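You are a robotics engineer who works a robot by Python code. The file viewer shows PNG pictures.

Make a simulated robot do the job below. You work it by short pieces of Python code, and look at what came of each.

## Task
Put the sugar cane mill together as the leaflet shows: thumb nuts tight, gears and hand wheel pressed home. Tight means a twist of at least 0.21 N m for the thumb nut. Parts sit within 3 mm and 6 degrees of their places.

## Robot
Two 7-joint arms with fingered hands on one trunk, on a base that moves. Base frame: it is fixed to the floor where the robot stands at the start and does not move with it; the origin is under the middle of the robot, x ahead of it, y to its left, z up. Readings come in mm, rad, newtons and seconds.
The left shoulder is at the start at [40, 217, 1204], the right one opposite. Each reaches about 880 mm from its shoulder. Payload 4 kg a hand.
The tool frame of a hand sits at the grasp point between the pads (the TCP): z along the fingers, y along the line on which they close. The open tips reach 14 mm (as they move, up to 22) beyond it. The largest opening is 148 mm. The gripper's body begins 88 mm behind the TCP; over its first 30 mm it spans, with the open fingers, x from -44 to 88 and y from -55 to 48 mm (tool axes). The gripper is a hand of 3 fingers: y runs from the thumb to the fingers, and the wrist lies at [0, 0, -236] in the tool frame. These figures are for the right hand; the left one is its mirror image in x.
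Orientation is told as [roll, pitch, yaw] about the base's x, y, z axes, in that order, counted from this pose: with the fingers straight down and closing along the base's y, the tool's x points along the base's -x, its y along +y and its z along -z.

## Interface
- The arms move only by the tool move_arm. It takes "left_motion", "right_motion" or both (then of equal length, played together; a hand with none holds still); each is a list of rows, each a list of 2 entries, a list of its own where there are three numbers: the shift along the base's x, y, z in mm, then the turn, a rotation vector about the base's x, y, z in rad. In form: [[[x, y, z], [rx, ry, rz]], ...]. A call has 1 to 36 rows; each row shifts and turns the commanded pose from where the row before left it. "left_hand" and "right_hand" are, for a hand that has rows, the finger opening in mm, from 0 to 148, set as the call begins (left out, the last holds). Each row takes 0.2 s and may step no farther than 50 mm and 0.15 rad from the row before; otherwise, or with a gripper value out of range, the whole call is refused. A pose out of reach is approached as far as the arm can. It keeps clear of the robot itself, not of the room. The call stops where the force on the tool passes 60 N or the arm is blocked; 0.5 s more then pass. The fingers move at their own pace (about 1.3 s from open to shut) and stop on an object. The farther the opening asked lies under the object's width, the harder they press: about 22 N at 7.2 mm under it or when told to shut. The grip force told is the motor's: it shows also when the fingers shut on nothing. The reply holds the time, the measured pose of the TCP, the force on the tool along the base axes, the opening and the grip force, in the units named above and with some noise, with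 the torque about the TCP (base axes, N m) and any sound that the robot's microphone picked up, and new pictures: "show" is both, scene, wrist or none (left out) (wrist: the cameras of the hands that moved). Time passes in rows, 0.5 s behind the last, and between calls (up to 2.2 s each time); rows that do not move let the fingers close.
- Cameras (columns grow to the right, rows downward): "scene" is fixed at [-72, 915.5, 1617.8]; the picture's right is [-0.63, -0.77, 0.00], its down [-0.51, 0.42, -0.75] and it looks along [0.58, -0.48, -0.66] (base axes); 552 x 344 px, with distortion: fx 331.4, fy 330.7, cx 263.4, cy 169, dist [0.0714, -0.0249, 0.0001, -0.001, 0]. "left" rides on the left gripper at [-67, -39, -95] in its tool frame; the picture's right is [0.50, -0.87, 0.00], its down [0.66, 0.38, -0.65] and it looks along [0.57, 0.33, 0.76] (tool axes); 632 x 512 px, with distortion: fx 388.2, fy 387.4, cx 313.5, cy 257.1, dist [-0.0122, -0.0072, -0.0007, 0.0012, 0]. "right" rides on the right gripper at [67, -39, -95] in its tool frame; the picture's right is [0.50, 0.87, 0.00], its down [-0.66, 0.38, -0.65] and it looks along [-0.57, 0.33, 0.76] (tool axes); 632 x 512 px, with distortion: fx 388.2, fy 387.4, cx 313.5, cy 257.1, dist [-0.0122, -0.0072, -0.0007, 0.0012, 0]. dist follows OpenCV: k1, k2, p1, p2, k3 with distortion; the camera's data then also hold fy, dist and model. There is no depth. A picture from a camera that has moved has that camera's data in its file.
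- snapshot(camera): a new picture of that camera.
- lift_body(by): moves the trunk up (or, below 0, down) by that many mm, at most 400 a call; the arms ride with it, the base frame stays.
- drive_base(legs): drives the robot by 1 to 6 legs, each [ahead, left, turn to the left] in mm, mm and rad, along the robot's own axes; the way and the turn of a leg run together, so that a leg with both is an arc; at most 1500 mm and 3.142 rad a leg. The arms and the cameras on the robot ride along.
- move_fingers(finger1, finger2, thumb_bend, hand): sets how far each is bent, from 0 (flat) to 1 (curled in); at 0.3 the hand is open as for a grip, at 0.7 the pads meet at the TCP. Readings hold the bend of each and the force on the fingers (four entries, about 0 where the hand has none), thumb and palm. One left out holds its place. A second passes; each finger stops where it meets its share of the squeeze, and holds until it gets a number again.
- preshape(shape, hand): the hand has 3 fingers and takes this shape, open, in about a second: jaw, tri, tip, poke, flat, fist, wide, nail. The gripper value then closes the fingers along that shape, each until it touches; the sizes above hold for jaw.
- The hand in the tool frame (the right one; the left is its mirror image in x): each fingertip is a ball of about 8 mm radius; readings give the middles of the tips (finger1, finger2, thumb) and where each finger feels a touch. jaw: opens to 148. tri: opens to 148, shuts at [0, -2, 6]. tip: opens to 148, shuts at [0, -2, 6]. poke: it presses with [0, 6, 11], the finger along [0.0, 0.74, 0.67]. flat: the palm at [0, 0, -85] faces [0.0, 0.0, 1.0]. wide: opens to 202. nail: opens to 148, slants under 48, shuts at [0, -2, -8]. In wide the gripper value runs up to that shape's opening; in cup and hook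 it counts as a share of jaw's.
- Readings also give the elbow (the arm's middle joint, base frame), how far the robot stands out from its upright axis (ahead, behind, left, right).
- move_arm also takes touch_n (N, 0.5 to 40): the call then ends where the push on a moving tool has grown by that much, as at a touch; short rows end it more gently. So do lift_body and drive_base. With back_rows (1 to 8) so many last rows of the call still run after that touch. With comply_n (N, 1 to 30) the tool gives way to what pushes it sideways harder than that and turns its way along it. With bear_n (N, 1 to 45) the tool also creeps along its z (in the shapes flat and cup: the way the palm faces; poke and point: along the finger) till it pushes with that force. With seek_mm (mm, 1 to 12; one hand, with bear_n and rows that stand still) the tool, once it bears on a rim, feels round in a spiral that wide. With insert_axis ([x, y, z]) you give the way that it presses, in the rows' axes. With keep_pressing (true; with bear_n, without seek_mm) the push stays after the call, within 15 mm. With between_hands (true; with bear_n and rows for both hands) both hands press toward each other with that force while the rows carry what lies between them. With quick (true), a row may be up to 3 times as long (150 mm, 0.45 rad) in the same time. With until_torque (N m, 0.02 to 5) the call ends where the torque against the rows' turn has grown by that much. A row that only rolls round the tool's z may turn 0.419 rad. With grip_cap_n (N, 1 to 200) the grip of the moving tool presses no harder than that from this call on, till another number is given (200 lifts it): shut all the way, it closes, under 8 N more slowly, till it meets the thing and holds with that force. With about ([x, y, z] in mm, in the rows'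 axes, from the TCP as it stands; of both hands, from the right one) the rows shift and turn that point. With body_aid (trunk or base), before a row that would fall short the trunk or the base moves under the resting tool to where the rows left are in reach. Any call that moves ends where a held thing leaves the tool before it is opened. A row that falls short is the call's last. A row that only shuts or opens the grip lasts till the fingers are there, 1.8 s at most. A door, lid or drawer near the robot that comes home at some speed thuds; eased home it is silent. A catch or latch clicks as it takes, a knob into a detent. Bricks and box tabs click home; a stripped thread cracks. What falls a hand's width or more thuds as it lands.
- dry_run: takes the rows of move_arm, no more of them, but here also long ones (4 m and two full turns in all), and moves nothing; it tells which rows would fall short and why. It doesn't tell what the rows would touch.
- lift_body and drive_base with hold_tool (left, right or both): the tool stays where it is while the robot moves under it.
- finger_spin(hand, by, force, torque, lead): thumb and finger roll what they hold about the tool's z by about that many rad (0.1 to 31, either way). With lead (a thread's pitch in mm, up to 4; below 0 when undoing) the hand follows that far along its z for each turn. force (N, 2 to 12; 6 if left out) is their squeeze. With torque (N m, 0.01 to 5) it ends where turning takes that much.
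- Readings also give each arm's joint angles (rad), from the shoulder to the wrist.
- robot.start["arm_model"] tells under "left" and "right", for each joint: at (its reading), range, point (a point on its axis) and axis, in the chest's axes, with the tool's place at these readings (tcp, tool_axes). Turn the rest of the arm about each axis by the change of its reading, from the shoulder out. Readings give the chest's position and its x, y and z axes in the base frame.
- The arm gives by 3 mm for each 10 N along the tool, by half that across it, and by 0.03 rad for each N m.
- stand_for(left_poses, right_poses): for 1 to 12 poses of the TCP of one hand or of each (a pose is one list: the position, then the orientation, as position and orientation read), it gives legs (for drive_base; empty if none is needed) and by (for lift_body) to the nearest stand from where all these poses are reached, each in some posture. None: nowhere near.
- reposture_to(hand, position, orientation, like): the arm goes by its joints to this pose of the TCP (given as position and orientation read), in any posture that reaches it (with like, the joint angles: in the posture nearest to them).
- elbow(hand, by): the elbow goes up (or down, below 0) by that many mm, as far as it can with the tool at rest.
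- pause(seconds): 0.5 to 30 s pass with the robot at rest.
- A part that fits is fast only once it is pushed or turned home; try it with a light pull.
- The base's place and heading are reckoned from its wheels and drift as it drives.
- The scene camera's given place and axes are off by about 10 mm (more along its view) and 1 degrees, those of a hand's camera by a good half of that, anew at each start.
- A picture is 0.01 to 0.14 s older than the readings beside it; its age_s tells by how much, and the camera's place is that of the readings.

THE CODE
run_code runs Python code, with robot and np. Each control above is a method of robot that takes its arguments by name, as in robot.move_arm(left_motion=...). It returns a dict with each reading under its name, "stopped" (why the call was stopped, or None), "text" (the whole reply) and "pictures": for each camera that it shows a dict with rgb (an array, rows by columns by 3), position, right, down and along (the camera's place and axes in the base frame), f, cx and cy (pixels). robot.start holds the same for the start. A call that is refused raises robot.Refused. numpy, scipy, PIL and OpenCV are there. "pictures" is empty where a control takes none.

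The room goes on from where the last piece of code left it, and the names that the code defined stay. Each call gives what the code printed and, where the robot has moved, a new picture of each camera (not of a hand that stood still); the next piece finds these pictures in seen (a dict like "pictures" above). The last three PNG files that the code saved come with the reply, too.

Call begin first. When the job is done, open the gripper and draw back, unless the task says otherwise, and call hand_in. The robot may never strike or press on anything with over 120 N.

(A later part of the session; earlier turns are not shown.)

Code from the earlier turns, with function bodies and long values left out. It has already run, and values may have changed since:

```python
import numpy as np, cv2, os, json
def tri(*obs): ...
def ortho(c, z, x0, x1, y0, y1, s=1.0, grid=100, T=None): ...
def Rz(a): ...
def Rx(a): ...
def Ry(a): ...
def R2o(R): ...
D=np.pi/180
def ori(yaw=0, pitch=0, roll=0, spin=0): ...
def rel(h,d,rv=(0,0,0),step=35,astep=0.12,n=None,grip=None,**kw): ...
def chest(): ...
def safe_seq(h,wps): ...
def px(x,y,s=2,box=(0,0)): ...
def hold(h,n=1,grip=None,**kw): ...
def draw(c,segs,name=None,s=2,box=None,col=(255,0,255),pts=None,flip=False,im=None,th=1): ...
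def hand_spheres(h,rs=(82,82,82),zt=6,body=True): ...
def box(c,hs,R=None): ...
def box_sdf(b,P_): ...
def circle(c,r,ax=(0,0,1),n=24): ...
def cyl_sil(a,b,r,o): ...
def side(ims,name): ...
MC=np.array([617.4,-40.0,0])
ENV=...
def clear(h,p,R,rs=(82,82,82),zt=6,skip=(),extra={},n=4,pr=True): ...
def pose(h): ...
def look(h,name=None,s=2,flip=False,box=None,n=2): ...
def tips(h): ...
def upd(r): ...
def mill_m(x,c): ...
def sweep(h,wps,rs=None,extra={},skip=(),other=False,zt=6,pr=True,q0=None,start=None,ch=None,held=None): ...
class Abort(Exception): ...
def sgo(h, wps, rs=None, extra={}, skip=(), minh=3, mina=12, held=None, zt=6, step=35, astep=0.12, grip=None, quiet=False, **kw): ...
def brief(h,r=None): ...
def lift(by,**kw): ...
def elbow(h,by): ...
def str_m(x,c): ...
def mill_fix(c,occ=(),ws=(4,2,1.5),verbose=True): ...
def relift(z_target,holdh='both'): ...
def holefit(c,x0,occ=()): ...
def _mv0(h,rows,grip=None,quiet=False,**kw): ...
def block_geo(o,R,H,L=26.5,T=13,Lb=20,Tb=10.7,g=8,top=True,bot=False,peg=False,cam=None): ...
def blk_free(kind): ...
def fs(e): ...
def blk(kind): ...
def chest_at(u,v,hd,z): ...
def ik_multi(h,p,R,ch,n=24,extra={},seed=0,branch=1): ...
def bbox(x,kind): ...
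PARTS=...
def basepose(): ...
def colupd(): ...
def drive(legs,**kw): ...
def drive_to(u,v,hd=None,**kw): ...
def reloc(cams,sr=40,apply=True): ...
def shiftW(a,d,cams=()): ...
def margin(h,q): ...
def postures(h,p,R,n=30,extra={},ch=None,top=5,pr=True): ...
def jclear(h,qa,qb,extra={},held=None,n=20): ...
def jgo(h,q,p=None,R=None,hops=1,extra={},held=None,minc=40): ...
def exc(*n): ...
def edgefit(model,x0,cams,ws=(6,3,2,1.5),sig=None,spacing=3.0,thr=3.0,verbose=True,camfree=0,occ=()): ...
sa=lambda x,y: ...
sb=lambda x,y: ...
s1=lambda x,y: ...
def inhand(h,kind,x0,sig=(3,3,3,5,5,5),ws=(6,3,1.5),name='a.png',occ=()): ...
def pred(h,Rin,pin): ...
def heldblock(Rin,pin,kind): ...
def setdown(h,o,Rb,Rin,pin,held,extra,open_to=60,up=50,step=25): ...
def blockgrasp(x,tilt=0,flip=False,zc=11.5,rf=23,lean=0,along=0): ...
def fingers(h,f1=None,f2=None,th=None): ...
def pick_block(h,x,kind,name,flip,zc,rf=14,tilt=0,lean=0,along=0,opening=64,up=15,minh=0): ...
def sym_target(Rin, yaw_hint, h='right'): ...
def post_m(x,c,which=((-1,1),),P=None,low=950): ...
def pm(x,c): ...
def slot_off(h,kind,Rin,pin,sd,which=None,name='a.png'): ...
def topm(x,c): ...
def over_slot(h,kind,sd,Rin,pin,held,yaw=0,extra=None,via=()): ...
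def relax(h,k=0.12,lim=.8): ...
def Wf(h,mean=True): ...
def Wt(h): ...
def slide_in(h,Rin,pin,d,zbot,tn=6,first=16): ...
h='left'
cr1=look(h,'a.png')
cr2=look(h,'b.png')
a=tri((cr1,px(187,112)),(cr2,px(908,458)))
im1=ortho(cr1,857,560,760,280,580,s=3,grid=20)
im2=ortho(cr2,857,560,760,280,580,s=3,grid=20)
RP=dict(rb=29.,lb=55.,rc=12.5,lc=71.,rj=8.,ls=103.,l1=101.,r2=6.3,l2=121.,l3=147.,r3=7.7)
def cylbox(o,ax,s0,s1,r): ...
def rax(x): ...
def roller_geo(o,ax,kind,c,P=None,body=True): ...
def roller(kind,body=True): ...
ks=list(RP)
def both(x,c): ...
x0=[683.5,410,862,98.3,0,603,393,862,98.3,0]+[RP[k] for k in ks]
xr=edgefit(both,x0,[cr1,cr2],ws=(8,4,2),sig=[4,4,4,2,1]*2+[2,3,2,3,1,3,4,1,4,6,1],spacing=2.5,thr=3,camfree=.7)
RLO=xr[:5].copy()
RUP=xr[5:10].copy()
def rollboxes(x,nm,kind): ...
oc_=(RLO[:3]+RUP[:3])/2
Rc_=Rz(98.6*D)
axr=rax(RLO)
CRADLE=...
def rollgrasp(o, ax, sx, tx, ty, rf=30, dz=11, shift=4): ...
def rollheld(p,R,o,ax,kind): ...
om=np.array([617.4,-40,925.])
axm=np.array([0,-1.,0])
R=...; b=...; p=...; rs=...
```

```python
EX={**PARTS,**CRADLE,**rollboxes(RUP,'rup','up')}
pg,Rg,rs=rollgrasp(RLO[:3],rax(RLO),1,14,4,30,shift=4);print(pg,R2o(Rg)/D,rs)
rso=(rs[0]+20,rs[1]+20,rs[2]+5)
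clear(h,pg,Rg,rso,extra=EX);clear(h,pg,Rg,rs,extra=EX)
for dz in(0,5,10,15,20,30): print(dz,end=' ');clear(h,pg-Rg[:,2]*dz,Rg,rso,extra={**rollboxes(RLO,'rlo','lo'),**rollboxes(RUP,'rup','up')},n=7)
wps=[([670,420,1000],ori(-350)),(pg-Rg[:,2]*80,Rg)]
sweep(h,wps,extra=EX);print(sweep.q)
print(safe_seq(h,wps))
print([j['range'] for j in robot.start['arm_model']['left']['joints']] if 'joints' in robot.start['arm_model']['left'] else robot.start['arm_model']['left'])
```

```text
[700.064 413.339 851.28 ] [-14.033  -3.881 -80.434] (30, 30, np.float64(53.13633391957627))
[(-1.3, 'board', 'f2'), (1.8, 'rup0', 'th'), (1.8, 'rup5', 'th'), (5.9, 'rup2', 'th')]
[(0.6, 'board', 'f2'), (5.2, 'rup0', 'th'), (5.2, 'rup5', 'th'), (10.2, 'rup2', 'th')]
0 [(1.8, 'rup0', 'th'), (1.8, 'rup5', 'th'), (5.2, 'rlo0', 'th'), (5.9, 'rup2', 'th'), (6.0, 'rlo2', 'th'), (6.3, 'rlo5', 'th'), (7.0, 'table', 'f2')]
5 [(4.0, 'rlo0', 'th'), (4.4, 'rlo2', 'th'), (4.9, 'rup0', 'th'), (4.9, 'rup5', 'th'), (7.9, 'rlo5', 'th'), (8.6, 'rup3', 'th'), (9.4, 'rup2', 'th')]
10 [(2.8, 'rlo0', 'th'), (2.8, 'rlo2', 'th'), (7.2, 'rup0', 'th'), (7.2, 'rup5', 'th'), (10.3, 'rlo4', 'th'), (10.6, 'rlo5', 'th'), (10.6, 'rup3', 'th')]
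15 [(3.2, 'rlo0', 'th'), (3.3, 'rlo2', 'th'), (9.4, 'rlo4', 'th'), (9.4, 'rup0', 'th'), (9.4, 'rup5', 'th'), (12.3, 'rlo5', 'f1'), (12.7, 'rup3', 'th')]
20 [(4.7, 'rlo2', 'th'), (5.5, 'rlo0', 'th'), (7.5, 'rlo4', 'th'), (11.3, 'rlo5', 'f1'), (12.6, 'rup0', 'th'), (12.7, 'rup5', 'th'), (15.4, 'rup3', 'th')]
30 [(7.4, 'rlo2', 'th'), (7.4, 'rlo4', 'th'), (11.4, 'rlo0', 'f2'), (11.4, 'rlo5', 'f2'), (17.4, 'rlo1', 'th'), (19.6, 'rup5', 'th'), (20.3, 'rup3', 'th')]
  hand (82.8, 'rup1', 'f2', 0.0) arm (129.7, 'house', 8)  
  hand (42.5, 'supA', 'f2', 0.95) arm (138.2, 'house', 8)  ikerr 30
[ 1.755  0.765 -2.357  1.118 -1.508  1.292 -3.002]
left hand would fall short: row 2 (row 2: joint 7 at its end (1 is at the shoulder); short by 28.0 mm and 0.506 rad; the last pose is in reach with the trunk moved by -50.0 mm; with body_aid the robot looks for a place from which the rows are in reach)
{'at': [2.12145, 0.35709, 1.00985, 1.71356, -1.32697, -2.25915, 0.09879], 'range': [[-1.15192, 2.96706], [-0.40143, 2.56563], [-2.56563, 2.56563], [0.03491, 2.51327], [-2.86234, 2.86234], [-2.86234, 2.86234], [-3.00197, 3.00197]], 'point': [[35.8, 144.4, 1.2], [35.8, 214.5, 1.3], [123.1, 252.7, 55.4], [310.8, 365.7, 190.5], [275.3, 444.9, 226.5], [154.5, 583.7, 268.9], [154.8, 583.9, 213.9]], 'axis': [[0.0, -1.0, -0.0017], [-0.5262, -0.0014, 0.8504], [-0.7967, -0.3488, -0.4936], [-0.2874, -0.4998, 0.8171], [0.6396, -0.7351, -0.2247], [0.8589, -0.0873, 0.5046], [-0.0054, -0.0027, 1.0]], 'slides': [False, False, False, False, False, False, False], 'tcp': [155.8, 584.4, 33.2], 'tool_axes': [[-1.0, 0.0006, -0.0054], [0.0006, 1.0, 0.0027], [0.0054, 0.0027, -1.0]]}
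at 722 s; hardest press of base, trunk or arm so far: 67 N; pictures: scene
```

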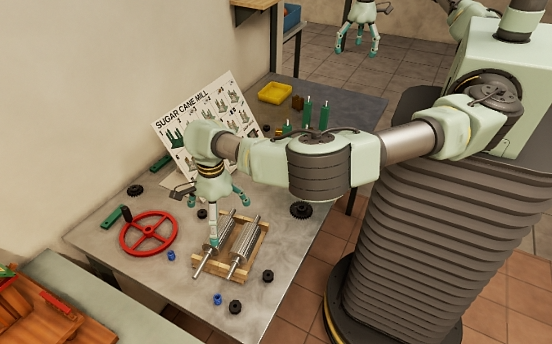

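```python
pg,Rg,rs=rollgrasp(RLO[:3],rax(RLO),1,13,4,30,dz=8,shift=4);print(pg,rs)
rso=(rs[0]+18,rs[1]+18,rs[2]+4.5)
clear(h,pg,Rg,rso,extra=EX)
wps=[([670,420,1000],ori(-180)),(pg-Rg[:,2]*80,Rg)]
sweep(h,wps,extra=EX);print(sweep.q);sweep(h,wps+[(pg,Rg)],rs=rso,extra=EX);print(sweep.q)
print(safe_seq(h,wps+[(pg,Rg)]))
```

```text
[701.655 413.791 854.313] (30, 30, np.float64(54.789397475547815))
[(2.3, 'board', 'f2'), (3.1, 'rup0', 'th'), (3.1, 'rup5', 'th'), (7.4, 'rup2', 'th')]
  hand (82.8, 'rup1', 'f2', 0.0) arm (129.7, 'house', 8)  
  hand (46.8, 'supA', 'f2', 1.0) arm (133.0, 'house', 8)  ikerr 2
[ 1.396  0.455 -1.819  0.19  -1.872  1.932  2.359]
  hand (85.6, 'rup3', 'f2', 0.0) arm (129.7, 'house', 8)  
  hand (50.3, 'supA', 'f2', 1.0) arm (133.0, 'house', 8)  ikerr 2
  hand (2.3, 'board', 'f2', 1.0) arm (162.9, 'supA', 22)  ikerr 2
[ 1.258  0.443 -1.752  0.19  -1.821  1.763  2.441]
left hand would fall short: row 3 (row 3: the arm is stretched; short by 60.0 mm and 0.0 rad; the last pose is in reach with the trunk moved by -50.0 mm; with body_aid the robot looks for a place from which the rows are in reach)
at 722 s; hardest press of base, trunk or arm so far: 67 N; pictures: scene
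```

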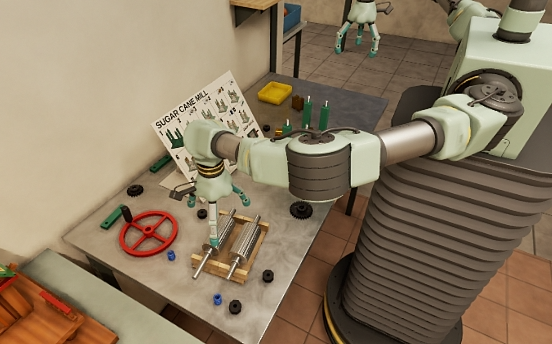

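```python
c0,C0=chest();pm_,Rm_,_=rollgrasp(om,axm,1,12,4,30,dz=8)
for du,dv,dz in[(0,0,-60),(0,0,-110),(40,0,-60),(40,0,-110),(40,40,-70)]:
    ch=(c0+[du,dv,dz],C0);print(du,dv,dz)
    w=[([670,420,1000],ori(-180)),(pg-Rg[:,2]*80,Rg),(pg,Rg)]
    a=sweep(h,w,rs=rso,extra=EX,ch=ch,pr=False);q1=sweep.q
    w+=[(pg+[0,0,150],Rg),([640,300,1130],Rz(-95*D)@Rg),(pm_+[0,0,210],Rm_),(pm_,Rm_)]
    b=sweep(h,w,rs=rs,extra=EX,ch=ch,pr=False);print('   ',q1.round(2),a[1],sweep.q.round(2),b[1])
```

```text
0 0 -60
    [ 1.39  0.62 -1.75  0.57 -1.9   1.83  2.62] 128.3 [ 1.67  0.08 -1.92  1.82 -2.23  1.57  1.29] 50.0
0 0 -110
    [ 1.48  0.68 -1.75  0.7  -1.95  1.92  2.65] 130.8 [ 1.75  0.1  -1.84  1.84 -2.17  1.65  1.23] 50.0
40 0 -60
    [ 1.38  0.81 -1.71  0.97 -1.94  1.77  2.85] 106.7 [ 1.67  0.07 -1.92  1.96 -2.27  1.61  1.42] 50.0
40 0 -110
    [ 1.48  0.85 -1.71  1.04 -1.98  1.89  2.84] 108.8 [ 1.75  0.09 -1.83  1.98 -2.19  1.68  1.36] 50.0
40 40 -70
    [ 1.39  0.81 -1.68  1.1  -1.97  1.79  2.98] 74.2 [ 1.68 -0.03 -1.89  1.86 -2.23  1.63  1.41] 50.0
at 722 s; hardest press of base, trunk or arm so far: 67 N; pictures: none, as the robot has not moved
```

```python
lift(-80,hold_tool='both');colupd()
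sgo(h,[([670,420,1000],ori(-180)),(pg-Rg[:,2]*70,Rg)],extra=EX)
fingers(h,.485,.485,.43)
c=look(h)
def both2(x,c):
    a=roller_geo(x[:3],rax(x),'lo',c);b=roller_geo(x[5:8],rax(x[5:]),'up',c);return a[0]+b[0],a[1]+b[1]
x=edgefit(both2,np.r_[RLO,RUP],[c],ws=(6,3,1.5),sig=[3,3,1.5,.5,.01]*2,spacing=2.5)
draw(c,both2(x,c)[0],'a.png',s=2);
```

```text
chest [ 156.  -29. 1199.] [-368.0, 138.0] None
l t=730 p=[717.4 420.9 921.8] o=[-13.2  -3.7 -80.5] F=[ 0.8  0.4 -0.2] T=[ 0.    0.   -0.04] gap=146.0 gf=0.0 ff=[0.  0.  0.  0.1] q=[ 1.55  0.62 -1.8   0.56 -1.98  2.03  2.52]
  tips r [49.1 48.6 58.4] z [6.4 5.8 5.9] bend [0.48, 0.48, 0.44] {}
fit [683.93 406.18 859.7   98.82   0.   604.64 392.93 859.74  98.59   0.  ] n/med px [(189, 0.34)]
at 732 s; hardest press of base, trunk or arm so far: 67 N; pictures: scene, left, a.png
```

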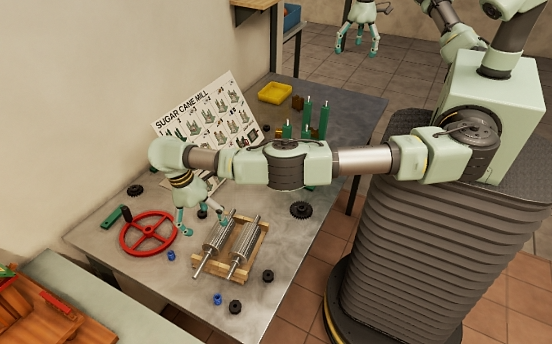

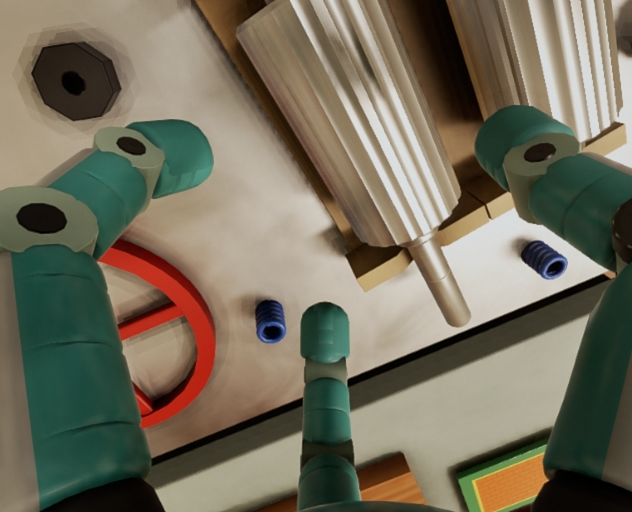

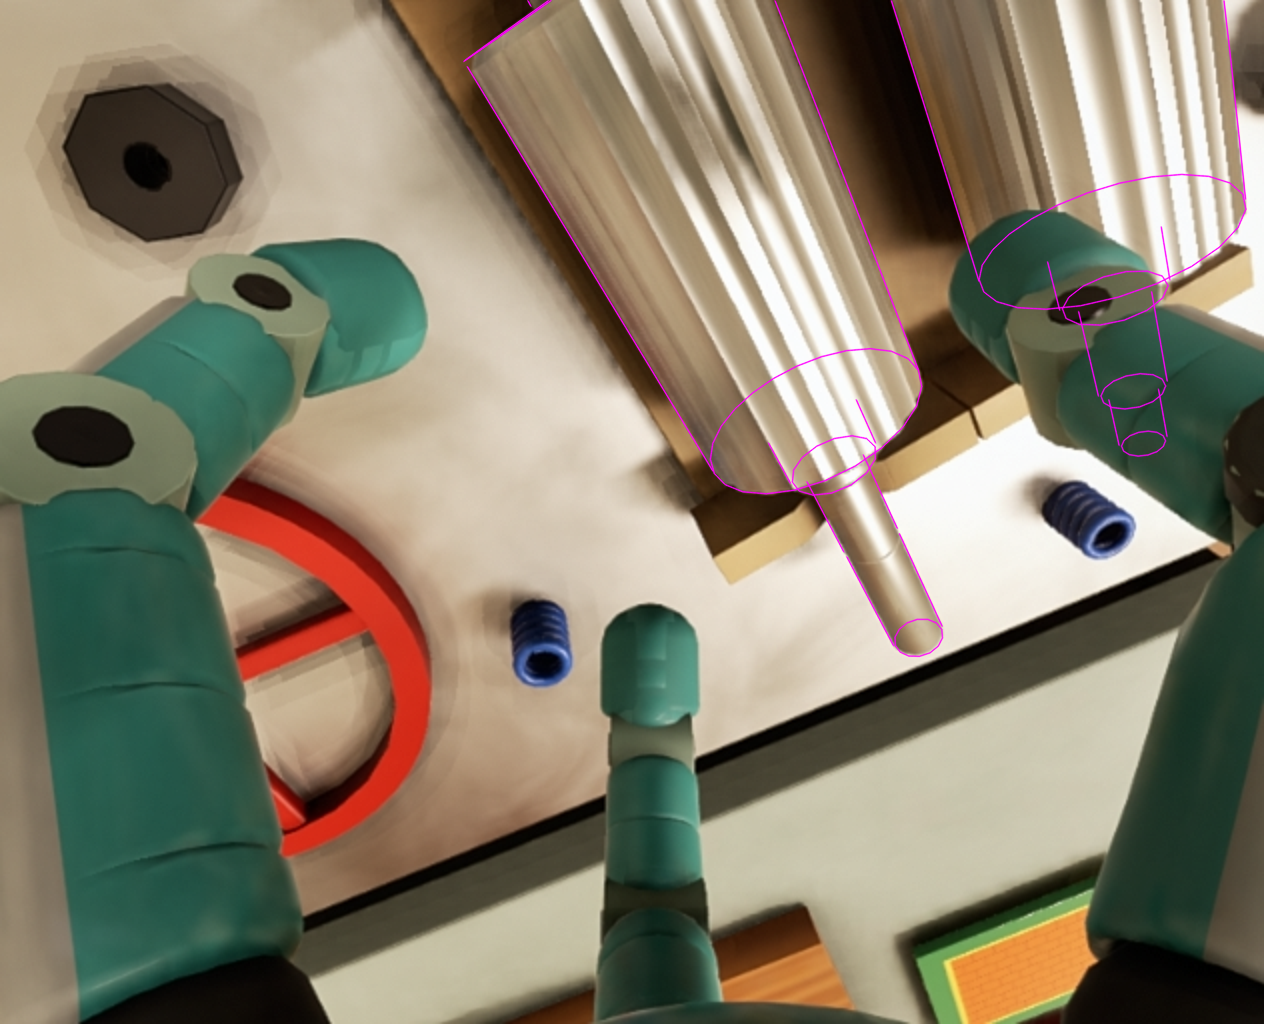

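```python
xl=x[:5].copy();xl[2]=860.2
pg,Rg,rs=rollgrasp(xl[:3],rax(xl),1,13,4,30,dz=8,shift=4)
fingers(h,None,None,.425)
r=sgo(h,[(pg-Rg[:,2]*40,Rg),(pg,Rg)],extra=EX,minh=0,step=5,touch_n=4);tips(h);print(pose(h)[0]-pg)
```

```text
tips r [49.1 48.6 60.3] z [6.4 5.8 5.7] bend [0.48, 0.48, 0.43] {}
l t=736 p=[702.  412.5 854.2] o=[-13.2  -3.6 -80.1] F=[-0.2  0.7 -0.7] T=[ 0.02 -0.03  0.03] gap=79.3 gf=0.1 ff=[0.  0.  0.1 0. ] q=[ 1.43  0.68 -1.72  0.71 -1.96  1.87  2.7 ]
  tips r [49.1 48.6 60.3] z [6.4 5.8 5.7] bend [0.48, 0.48, 0.43] {}
[-0.047 -0.405  0.467]
at 736 s; hardest press of base, trunk or arm so far: 67 N; pictures: scene, left
```

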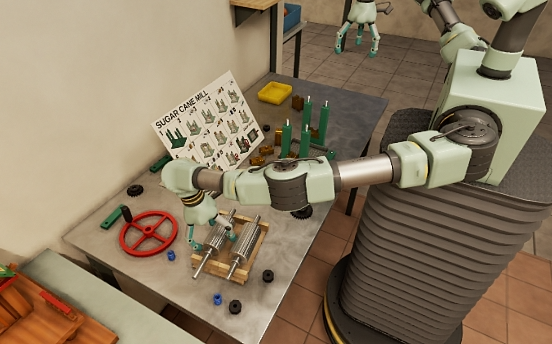

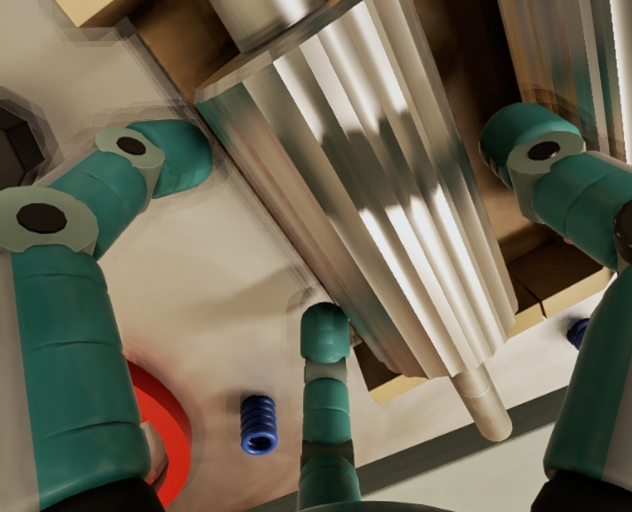

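```python
fingers(h,.56,.56,None);brief(h)
fingers(h,.585,.585,.52);brief(h)
hold(h,3);tips(h)
```

```text
tips r [33.9 34.5 60.3] z [5.9 5.1 5.7] bend [0.56, 0.56, 0.43] {}
l t=737 p=[702.  412.5 854.2] o=[-13.2  -3.6 -80.1] F=[-0.4 -0.4  0.4] T=[0.   0.01 0.02] gap=66.8 gf=0.1 ff=[0. 0. 0. 0.] q=[ 1.42  0.68 -1.72  0.71 -1.96  1.87  2.7 ]
  tips r [33.5 31.2 46.8] z [6.3 6.3 5.5] bend [0.57, 0.57, 0.5] {'left_touch': [[-27.9, 12.8, 5.7], [26.3, 13.0, 4.1], [0.3, -41.2, 3.9]]}
l t=738 p=[702.  412.5 854.2] o=[-13.2  -3.7 -80.3] F=[-3.8 -0.5  2.1] T=[ 0.01  0.02 -0.06] gap=54.4 gf=20.7 ff=[10.   8.8 22.9  0.1] q=[ 1.42  0.68 -1.72  0.71 -1.96  1.87  2.7 ]
l t=739 p=[702.  412.5 854.2] o=[-13.2  -3.7 -80.3] F=[-3.6 -0.4  1.6] T=[ 0.    0.   -0.09] gap=54.4 gf=20.6 ff=[10.2  9.  23.   0. ] q=[ 1.42  0.68 -1.72  0.71 -1.96  1.87  2.7 ]
  tips r [33.5 32.3 46.8] z [6.3 7.1 5.5] bend [0.57, 0.57, 0.5] {'left_touch': [[-27.0, 13.2, 5.5], [25.6, 12.2, 4.9], [0.6, -42.4, 3.8]]}
at 739 s; hardest press of base, trunk or arm so far: 67 N; pictures: scene, left
```

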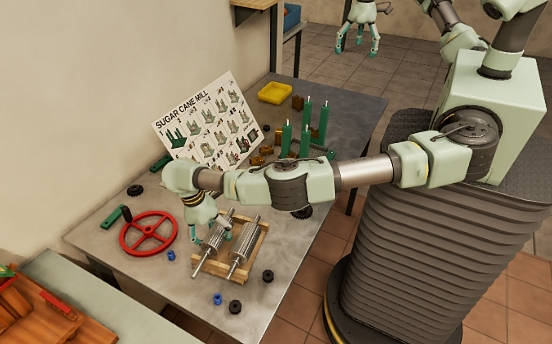

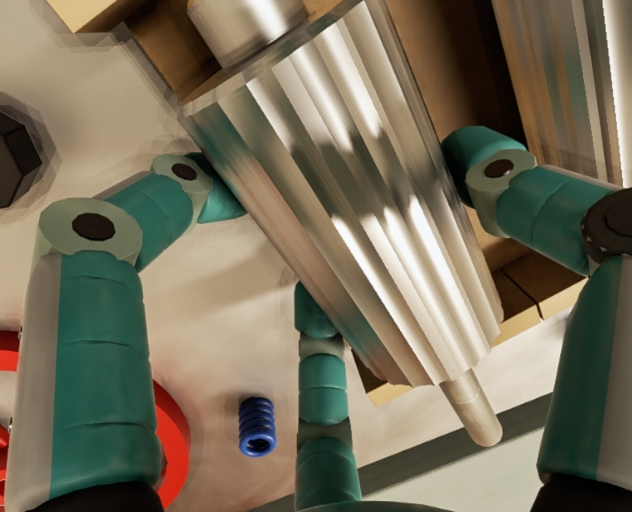

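```python
r=rel(h,[-1.5,0,6],step=1.5);hold(h,3);tips(h)
r=rel(h,[0,0,9],step=2);hold(h,3);tips(h)
c=look(h);p,R=c['tcp']
x=edgefit(roller('lo'),xl+[2,0,15,0,0],[c],ws=(10,5,2.5,1.5),sig=[3,3,5,2,3],spacing=2.5)
draw(c,roller('lo')(x,c)[0],'a.png',s=2);
```

```text
l t=740 p=[700.3 412.4 856.2] o=[-13.1  -4.  -80.1] F=[-0.1  0.5 -8.6] T=[-0.12 -0.17  0.02] gap=54.7 gf=20.7 ff=[12.1 10.7 19.6  0. ] q=[ 1.43  0.7  -1.72  0.75 -1.96  1.86  2.72]
l t=741 p=[700.4 412.3 856.1] o=[-12.9  -4.  -80.1] F=[-1.6  0.  -9.8] T=[-0.11 -0.16 -0.01] gap=54.7 gf=20.9 ff=[11.6 10.7 19.8  0. ] q=[ 1.43  0.7  -1.72  0.75 -1.96  1.86  2.72]
  tips r [33.  32.4 45.3] z [6.6 5.6 6.5] bend [0.57, 0.57, 0.5] {'left_touch': [[-27.2, 12.7, 7.1], [26.9, 12.5, 4.3], [-0.3, -41.6, 4.3]]}
l t=743 p=[700.3 412.3 868.5] o=[-12.8  -3.7 -80.1] F=[ -0.6  -0.4 -10.1] T=[ 0.02 -0.14  0.01] gap=54.7 gf=21.2 ff=[11.9 10.2 19.5  0. ] q=[ 1.46  0.71 -1.72  0.78 -1.96  1.88  2.73]
l t=744 p=[700.3 412.3 868.5] o=[-12.8  -3.7 -80.1] F=[ -0.   -0.1 -10.9] T=[ 0.   -0.14  0.  ] gap=54.7 gf=20.5 ff=[11.9 10.3 19.6  0. ] q=[ 1.46  0.71 -1.72  0.78 -1.96  1.88  2.73]
  tips r [33.  32.4 45.3] z [6.6 5.6 6.5] bend [0.57, 0.57, 0.5] {'left_touch': [[-27.0, 12.3, 6.8], [27.0, 13.7, 3.7], [0.0, -42.5, 3.3]]}
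fit [687.3  407.5  871.26  98.52   1.61] n/med px [(149, 0.27)]
at 744 s; hardest press of base, trunk or arm so far: 67 N; pictures: scene, left, a.png
```

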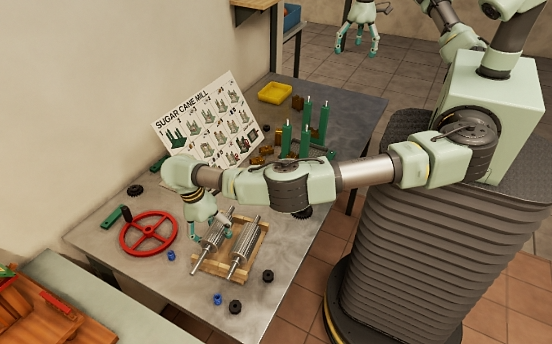

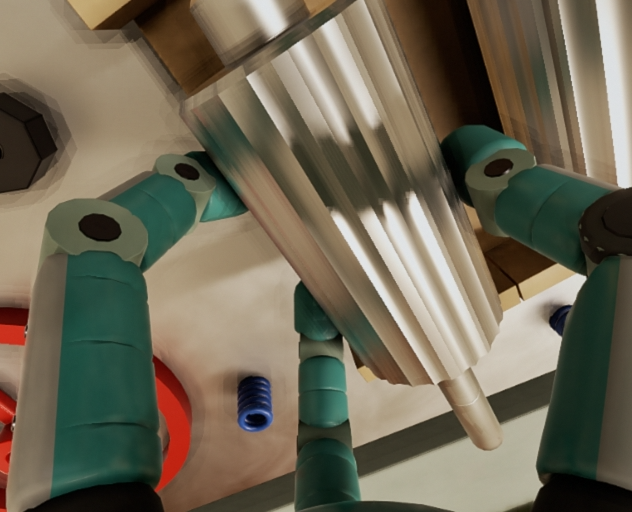

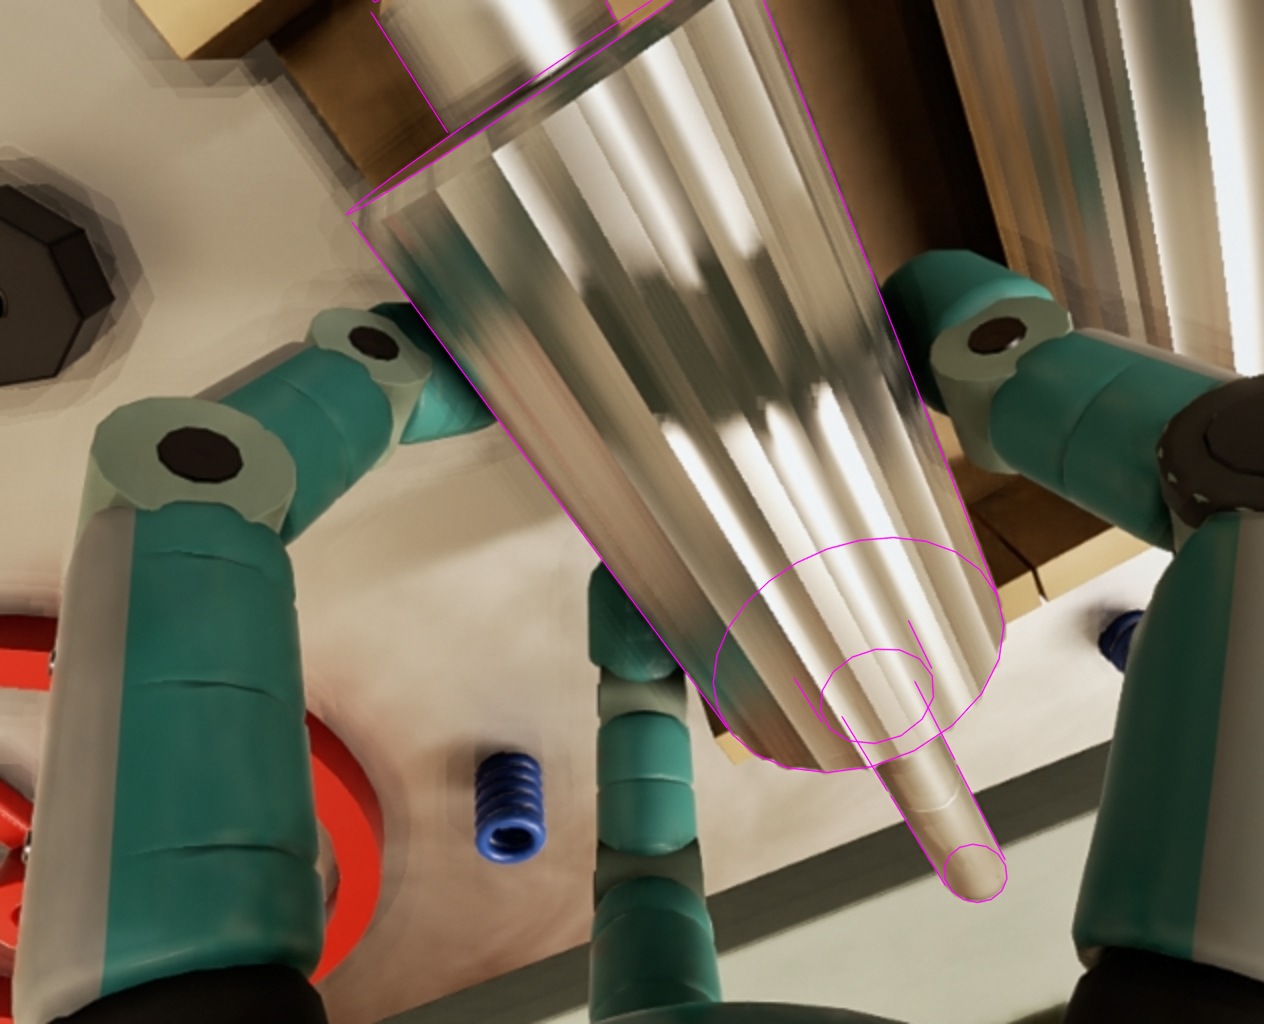

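```python
def roll_in(h,kind,x0,name=None,ws=(5,2.5,1.5)):
    c=look(h);p,R=c['tcp'];x=edgefit(roller(kind),x0,[c],ws=ws,sig=[3,3,4,2,3],spacing=2.5)
    if name: draw(c,roller(kind)(x,c)[0],name,s=2)
    oi,ai=R.T@(x[:3]-p),R.T@rax(x);print('in hand',oi.round(1),ai.round(3));return oi,ai,c,x
def roll_pred(h,oi,ai):
    p,R=pose(h);a=R@ai;return np.r_[p+R@oi,np.arctan2(a[1],a[0])/D,np.arcsin(a[2])/D]
oi,ai,c,x=roll_in(h,'lo',x)
upd(robot.pause(seconds=8));oi,ai,c,x=roll_in(h,'lo',x);tips(h);brief(h)
```

```text
fit [687.3  407.5  871.26  98.52   1.62] n/med px [(148, 0.28)]
in hand [ -2.4 -13.5   0.8] [ 0.995  0.002 -0.096]
fit [687.3  407.49 871.25  98.52   1.63] n/med px [(148, 0.29)]
in hand [ -2.4 -13.5   0.8] [ 0.995  0.002 -0.096]
  tips r [33.  32.4 45.3] z [6.6 5.6 6.5] bend [0.57, 0.57, 0.5] {}
l t=752 p=[700.1 412.  868.9] o=[-12.8  -3.7 -80.1] F=[  0.3   0.2 -11. ] T=[ 0.   -0.14  0.  ] gap=54.7 gf=20.9 ff=[11.9 10.3 19.4  0. ] q=[ 1.46  0.71 -1.72  0.78 -1.96  1.88  2.73]
at 752 s; hardest press of base, trunk or arm so far: 67 N; pictures: scene
```

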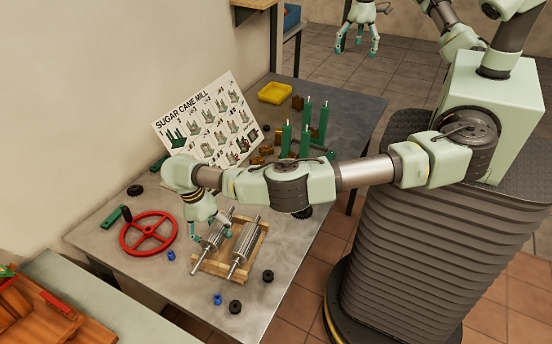

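```python
def roll_hand(o,ax,oi,ai,tx):
    # hand pose that puts the held roller on axis ax at o, leaning tx toward the fingers' side
    x=ai/np.linalg.norm(ai);y=np.cross([0,0,1.],x);y/=np.linalg.norm(y);z=np.cross(x,y);A=np.c_[x,y,z]
    zz=np.array([0,0,-1.]);zz=zz-ax*(zz@ax);zz/=np.linalg.norm(zz);B=np.c_[ax,np.cross(zz,ax),zz]@Rx(np.sign(x[0])*tx*D)
    Rh=B@A.T;return o-Rh@oi,Rh
for tx in(10,13,15,17,19,22):
    p,R=roll_hand(om,axm,oi,ai,tx);o_=[]
    for dz in(0,15,30,45,60): 
        S_=hand_spheres('left',(45,45,58));Pw=S_[:,:3]@R.T+p+[0,0,dz]
        for k,b in ENV.items():
            d=box_sdf(b,Pw)-S_[:,3];i=d.argmin();o_.append((round(float(d[i]),1),k,int(S_[i,4]),dz))
    print(tx,sorted(o_)[:3])
p,R=pose(h);heldR=rollheld(p,R,x[:3],rax(x),'lo')
def axd(a): return np.array([np.cos(a*D),np.sin(a*D),0])
wps=[(p+[0,0,70],R)]+[roll_hand(np.array(o,float),axd(a),oi,ai,15) for o,a in[((670,370,950),70),((640,300,950),0),((620,280,950),-50),((617.4,280,950),-90)]]
sweep(h,wps,extra={**PARTS,**rollboxes(RUP,'rup','up')},held=heldR,other=True);print(sweep.q,safe_seq(h,wps))
```

```text
10 [(6.2, 'post-1-1', 1, 0), (6.2, 'post-1-1', 1, 15), (6.2, 'post-1-1', 1, 30)]
13 [(6.8, 'post-1-1', 1, 0), (6.8, 'post-1-1', 1, 15), (6.8, 'post-1-1', 1, 30)]
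15 [(7.2, 'post-1-1', 1, 0), (7.2, 'post-1-1', 1, 15), (7.2, 'post-1-1', 1, 30)]
17 [(7.6, 'post-1-1', 1, 0), (7.6, 'post-1-1', 1, 15), (7.6, 'post-1-1', 1, 30)]
19 [(6.5, 'post-11', 4, 0), (8.1, 'post-1-1', 1, 0), (8.1, 'post-1-1', 1, 15)]
22 [(3.9, 'post-11', 4, 0), (8.3, 'stud-11', 4, 0), (8.4, 'stud-11', 4, 15)]
  hand (16.1, 'rup5', 'th', 0.0) arm (173.6, 'leaf', 22) other 460 
  hand (45.5, 'rup1', 'held', 1.0) arm (181.2, 'leaf', 22) other 460 
  hand (38.6, 'rup1', 'held', 0.47) arm (148.7, 'stud11', 22) other 412 
  hand (40.3, 'rup1', 'held', 1.0) arm (136.8, 'stud-11', 22) other 395 
  hand (35.9, 'rup1', 'held', 0.75) arm (136.9, 'house', 8) other 397 
[ 1.921  0.948 -2.132  2.163 -2.265  1.447  0.822] every row is in reach
at 752 s; hardest press of base, trunk or arm so far: 67 N; pictures: scene
```

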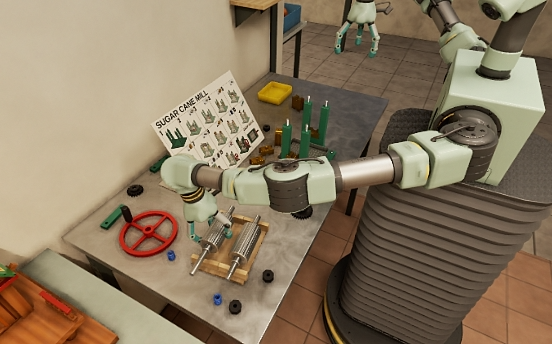

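```python
PARTS.update(CRADLE);PARTS.update(rollboxes(RUP,'rup','up'))
r=sgo(h,wps[:1],step=8,quiet=True,extra=PARTS)
r=sgo(h,wps[1:],step=15,astep=.07,extra=PARTS,held=heldR);hold(h,2,quiet=True)
oi,ai,c,x=roll_in(h,'lo',roll_pred(h,oi,ai));tips(h)
```

```text
l t=766 p=[604.8 278.2 946.7] o=[-15.1  -5.4  91.4] F=[  0.5   0.4 -11.5] T=[ 0.01  0.16 -0.01] gap=54.8 gf=21.3 ff=[12.  10.4 19.5  0.1] q=[ 1.94  0.95 -2.15  2.17 -2.26  1.44  0.83]
fit [618.19 280.96 950.08 -90.54   0.29] n/med px [(156, 0.25)]
in hand [ -2.4 -13.7   0.4] [ 0.994  0.005 -0.107]
  tips r [32.2 32.4 45.3] z [7.6 5.6 6.5] bend [0.57, 0.57, 0.5] {}
at 766 s; hardest press of base, trunk or arm so far: 67 N; pictures: scene, left
```

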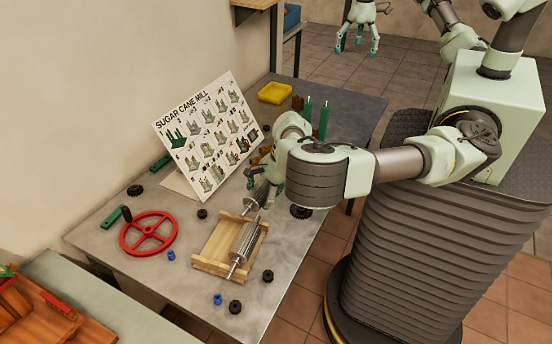

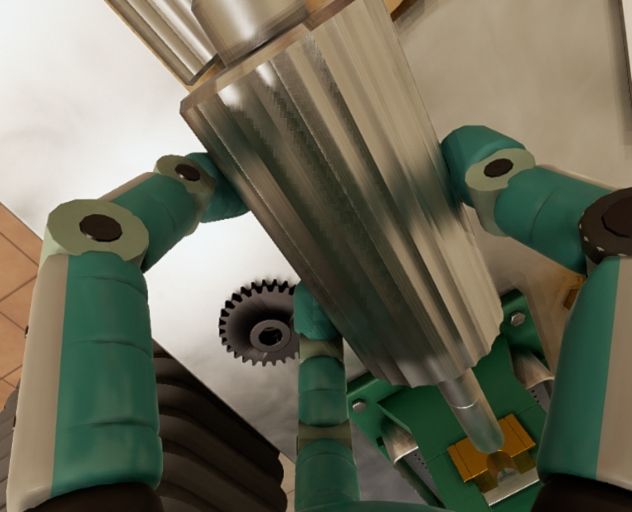

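```python
TX=16
wps=[roll_hand(np.array(o,float),axm,oi,ai,TX) for o in[(617.4,280,1110),(617.4,-40,1110)]]
sweep(h,wps,extra=PARTS,held=heldR,other=True);print(sweep.q)
r=sgo(h,wps,step=18,extra=PARTS,held=heldR)
r=sgo(h,[roll_hand(np.array([617.4,-40,1050.]),axm,oi,ai,TX)],step=8,extra=PARTS,held=heldR,touch_n=5);hold(h,2,quiet=True)
oi,ai,c,x=roll_in(h,'lo',roll_pred(h,oi,ai))
occ=roller('lo')(x,c)[1]
xm=edgefit(mill_m,[*MC,0],[c],ws=(5,3,1.5),sig=[3,3,3,.3],occ=occ,spacing=1.5)
draw(c,roller('lo')(x,c)[0]+mill_m(xm,c)[0],'a.png',s=2);
```

```text
hand (35.7, 'rup1', 'held', 0.0) arm (138.6, 'house', 8) other 396 
  hand (24.0, 'stud-11', 'f2', 0.66) arm (147.7, 'house', 8) other 96 
[ 2.122  0.097 -1.794  1.785 -1.863  1.712  1.079]
l t=773 p=[ 604.4  -42.6 1106.4] o=[-16.4  -5.5  92.2] F=[ -0.4  -0.2 -10.9] T=[ 0.01  0.16 -0.04] gap=54.9 gf=21.6 ff=[11.8 10.6 19.4  0.1] q=[ 2.13  0.1  -1.78  1.79 -1.86  1.72  1.09]
l t=776 p=[ 604.1  -42.8 1046.4] o=[-16.   -6.1  91.9] F=[  0.5   0.9 -11.6] T=[ 0.01  0.16 -0.03] gap=54.5 gf=20.6 ff=[11.8 10.7 19.5  0. ] q=[ 2.03  0.08 -1.84  1.86 -1.96  1.65  1.2 ]
fit [ 617.41  -40.51 1050.11  -90.16    0.14] n/med px [(153, 0.38)]
in hand [ -2.4 -13.8   0.6] [ 0.994  0.004 -0.111]
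fit [617.06 -41.56  -0.99  -0.11] n/med px [(125, 0.25)]
at 776 s; hardest press of base, trunk or arm so far: 67 N; pictures: scene, left, a.png
```

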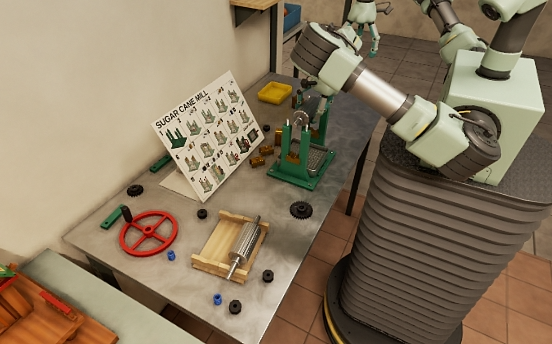

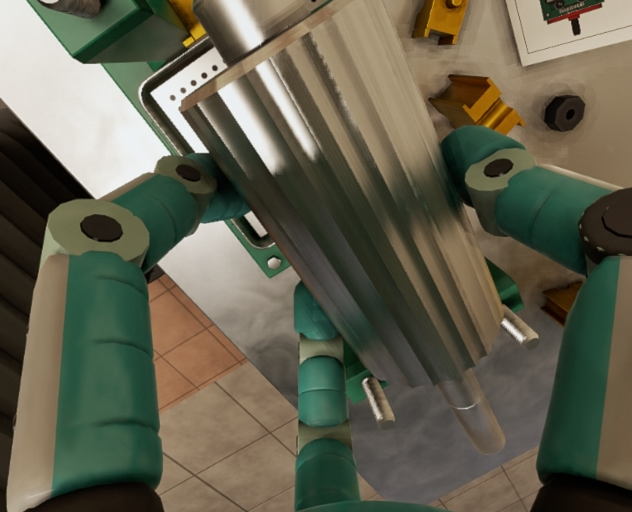

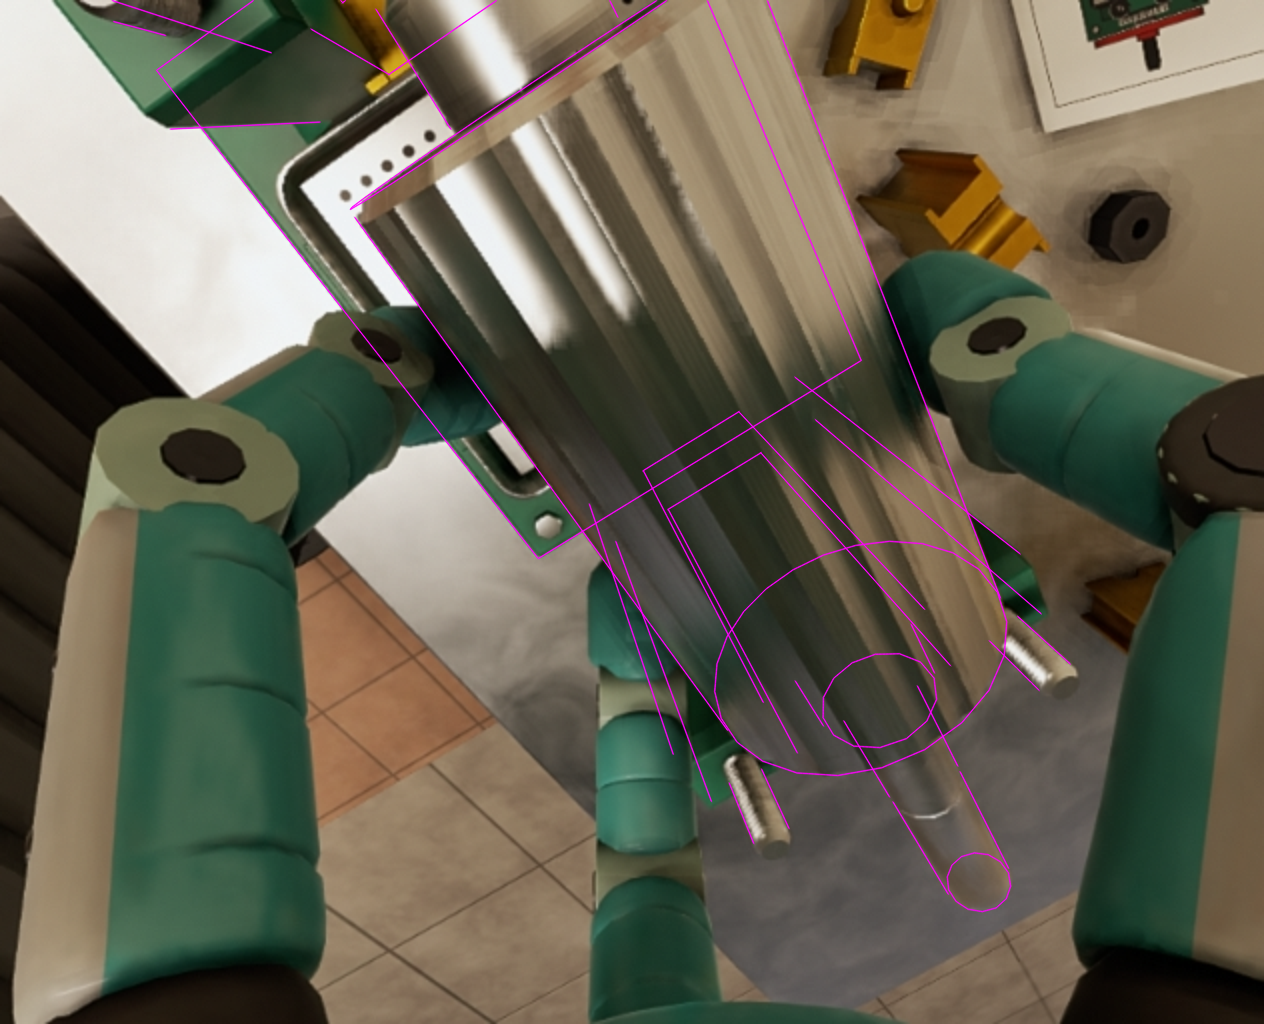

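```python
tgt=np.array([xm[0],xm[1],0.]);
r=sgo(h,[roll_hand(tgt+[0,0,1000],axm,oi,ai,TX)],step=6,extra=PARTS,held=heldR,touch_n=4)
if not r['stopped']: r=sgo(h,[roll_hand(tgt+[0,0,946],axm,oi,ai,TX)],step=5,extra=PARTS,held=heldR,touch_n=4)
hold(h,2,quiet=True)
oi,ai,c,x=roll_in(h,'lo',roll_pred(h,oi,ai))
occ=roller('lo')(x,c)[1]
xm=edgefit(mill_m,xm,[c],ws=(5,3,1.5),sig=[3,3,3,.3],occ=occ,spacing=1.5)
draw(c,roller('lo')(x,c)[0]+mill_m(xm,c)[0],'a.png',s=2);
```

```text
l t=779 p=[603.9 -44.1 996.5] o=[-16.1  -5.8  91.8] F=[ -0.5  -0.6 -10.4] T=[0.02 0.13 0.  ] gap=54.5 gf=21.7 ff=[11.9 10.7 19.6  0. ] q=[ 1.93  0.06 -1.89  1.88 -2.05  1.6   1.29]
l t=782 p=[603.7 -44.3 942.6] o=[-16.2  -6.3  92.2] F=[  0.5   0.1 -12. ] T=[0.03 0.13 0.02] gap=54.5 gf=21.6 ff=[11.9 10.8 19.4  0. ] q=[ 1.84  0.03 -1.96  1.87 -2.13  1.55  1.38]
fit [617.29 -41.96 946.32 -89.8   -0.19] n/med px [(150, 0.34)]
in hand [ -2.4 -13.9   0.4] [ 0.994  0.005 -0.111]
fit [617.19 -40.52   0.09  -0.05] n/med px [(85, 0.2)]
at 782 s; hardest press of base, trunk or arm so far: 67 N; pictures: scene, left, a.png
```

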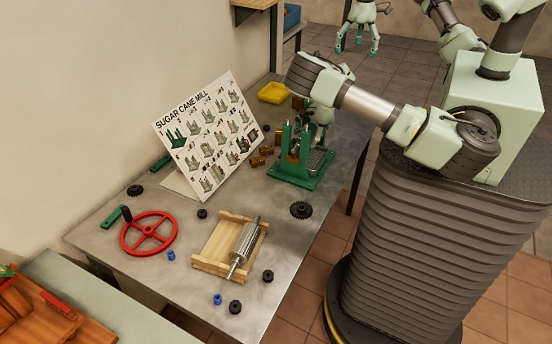

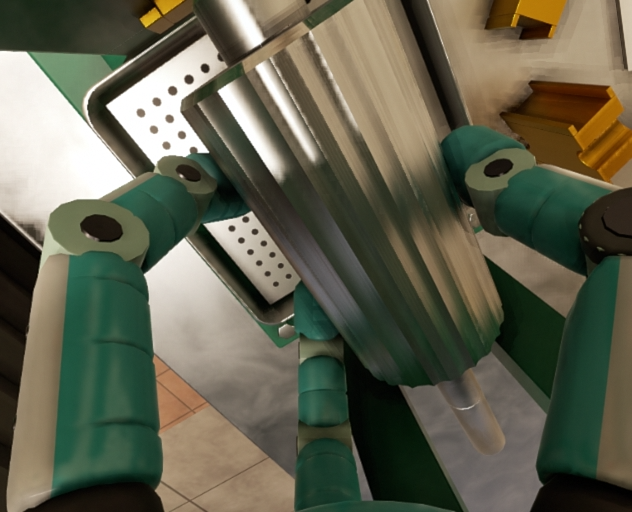

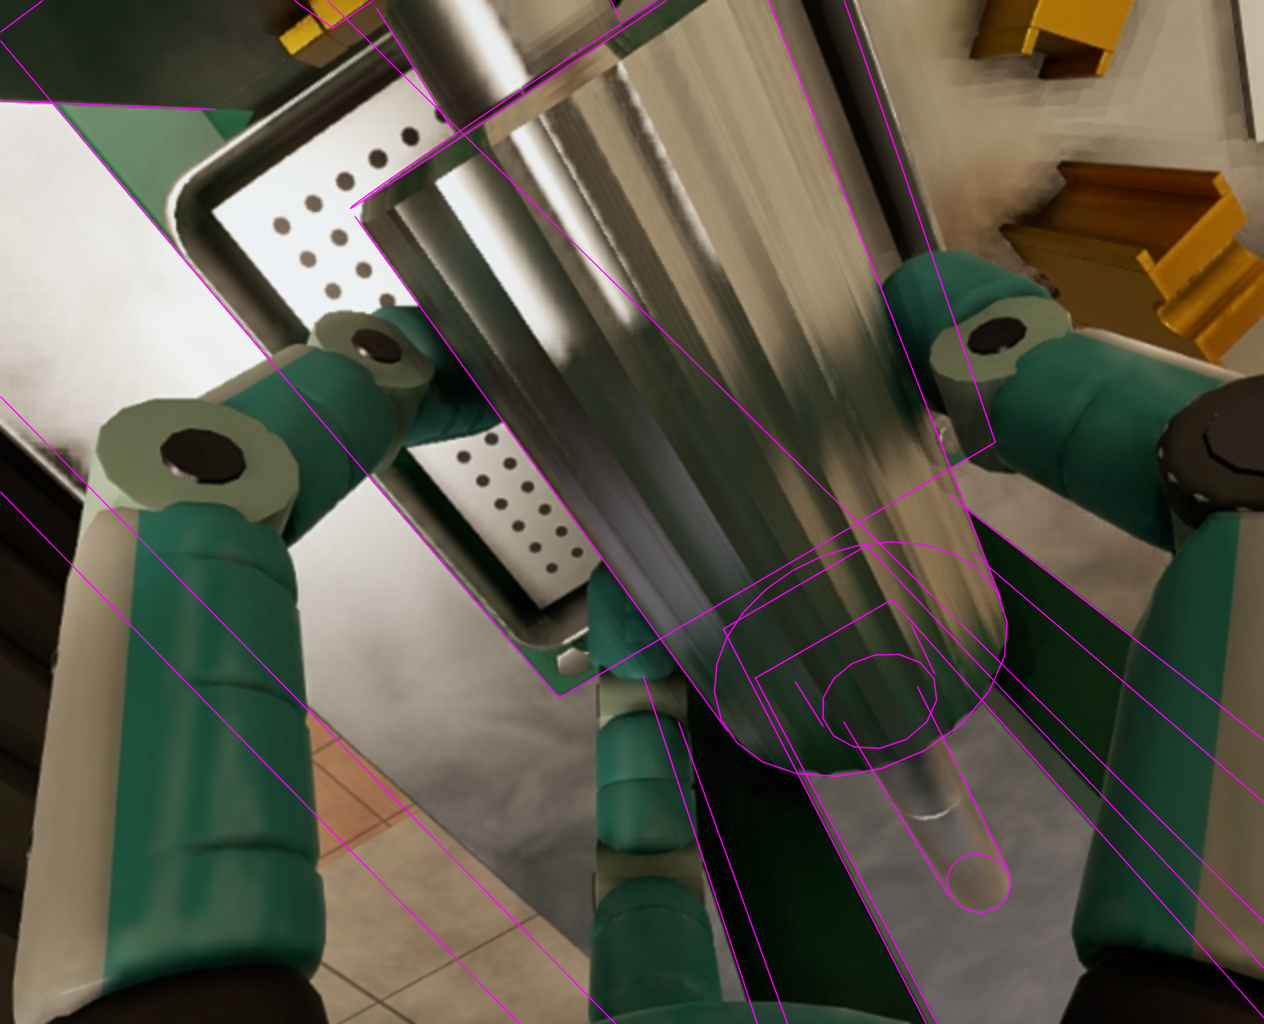

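```python
rel(h,[-.1,1.3,-3],n=2,quiet=True)
r=rel(h,[0,0,-24],step=1.5,touch_n=7);hold(h,3);print(roll_pred(h,oi,ai),Wf(h))
```

```text
l t=787 p=[604.  -43.2 919.7] o=[-15.9  -6.4  92.3] F=[-0.1  1.7 -7.8] T=[0.04 0.1  0.03] gap=54.5 gf=21.8 ff=[11.7 11.3 20.2  0. ] q=[ 1.8   0.03 -1.99  1.86 -2.17  1.53  1.4 ]
  STOPPED: stopped in row 16 (left hand): the force on the tool changed by as much as was asked; the commanded pose now l
l t=788 p=[604.  -43.2 919.7] o=[-15.9  -6.4  92.3] F=[-1.6  1.8 -8.8] T=[-0.    0.1   0.03] gap=54.5 gf=21.8 ff=[12.  11.4 20.   0.1] q=[ 1.8   0.03 -1.99  1.86 -2.17  1.53  1.4 ]
[617.404 -40.621 923.34  -89.773  -0.283] [-0.738  1.341 -7.65 ]
at 788 s; hardest press of base, trunk or arm so far: 67 N; pictures: scene, left
```

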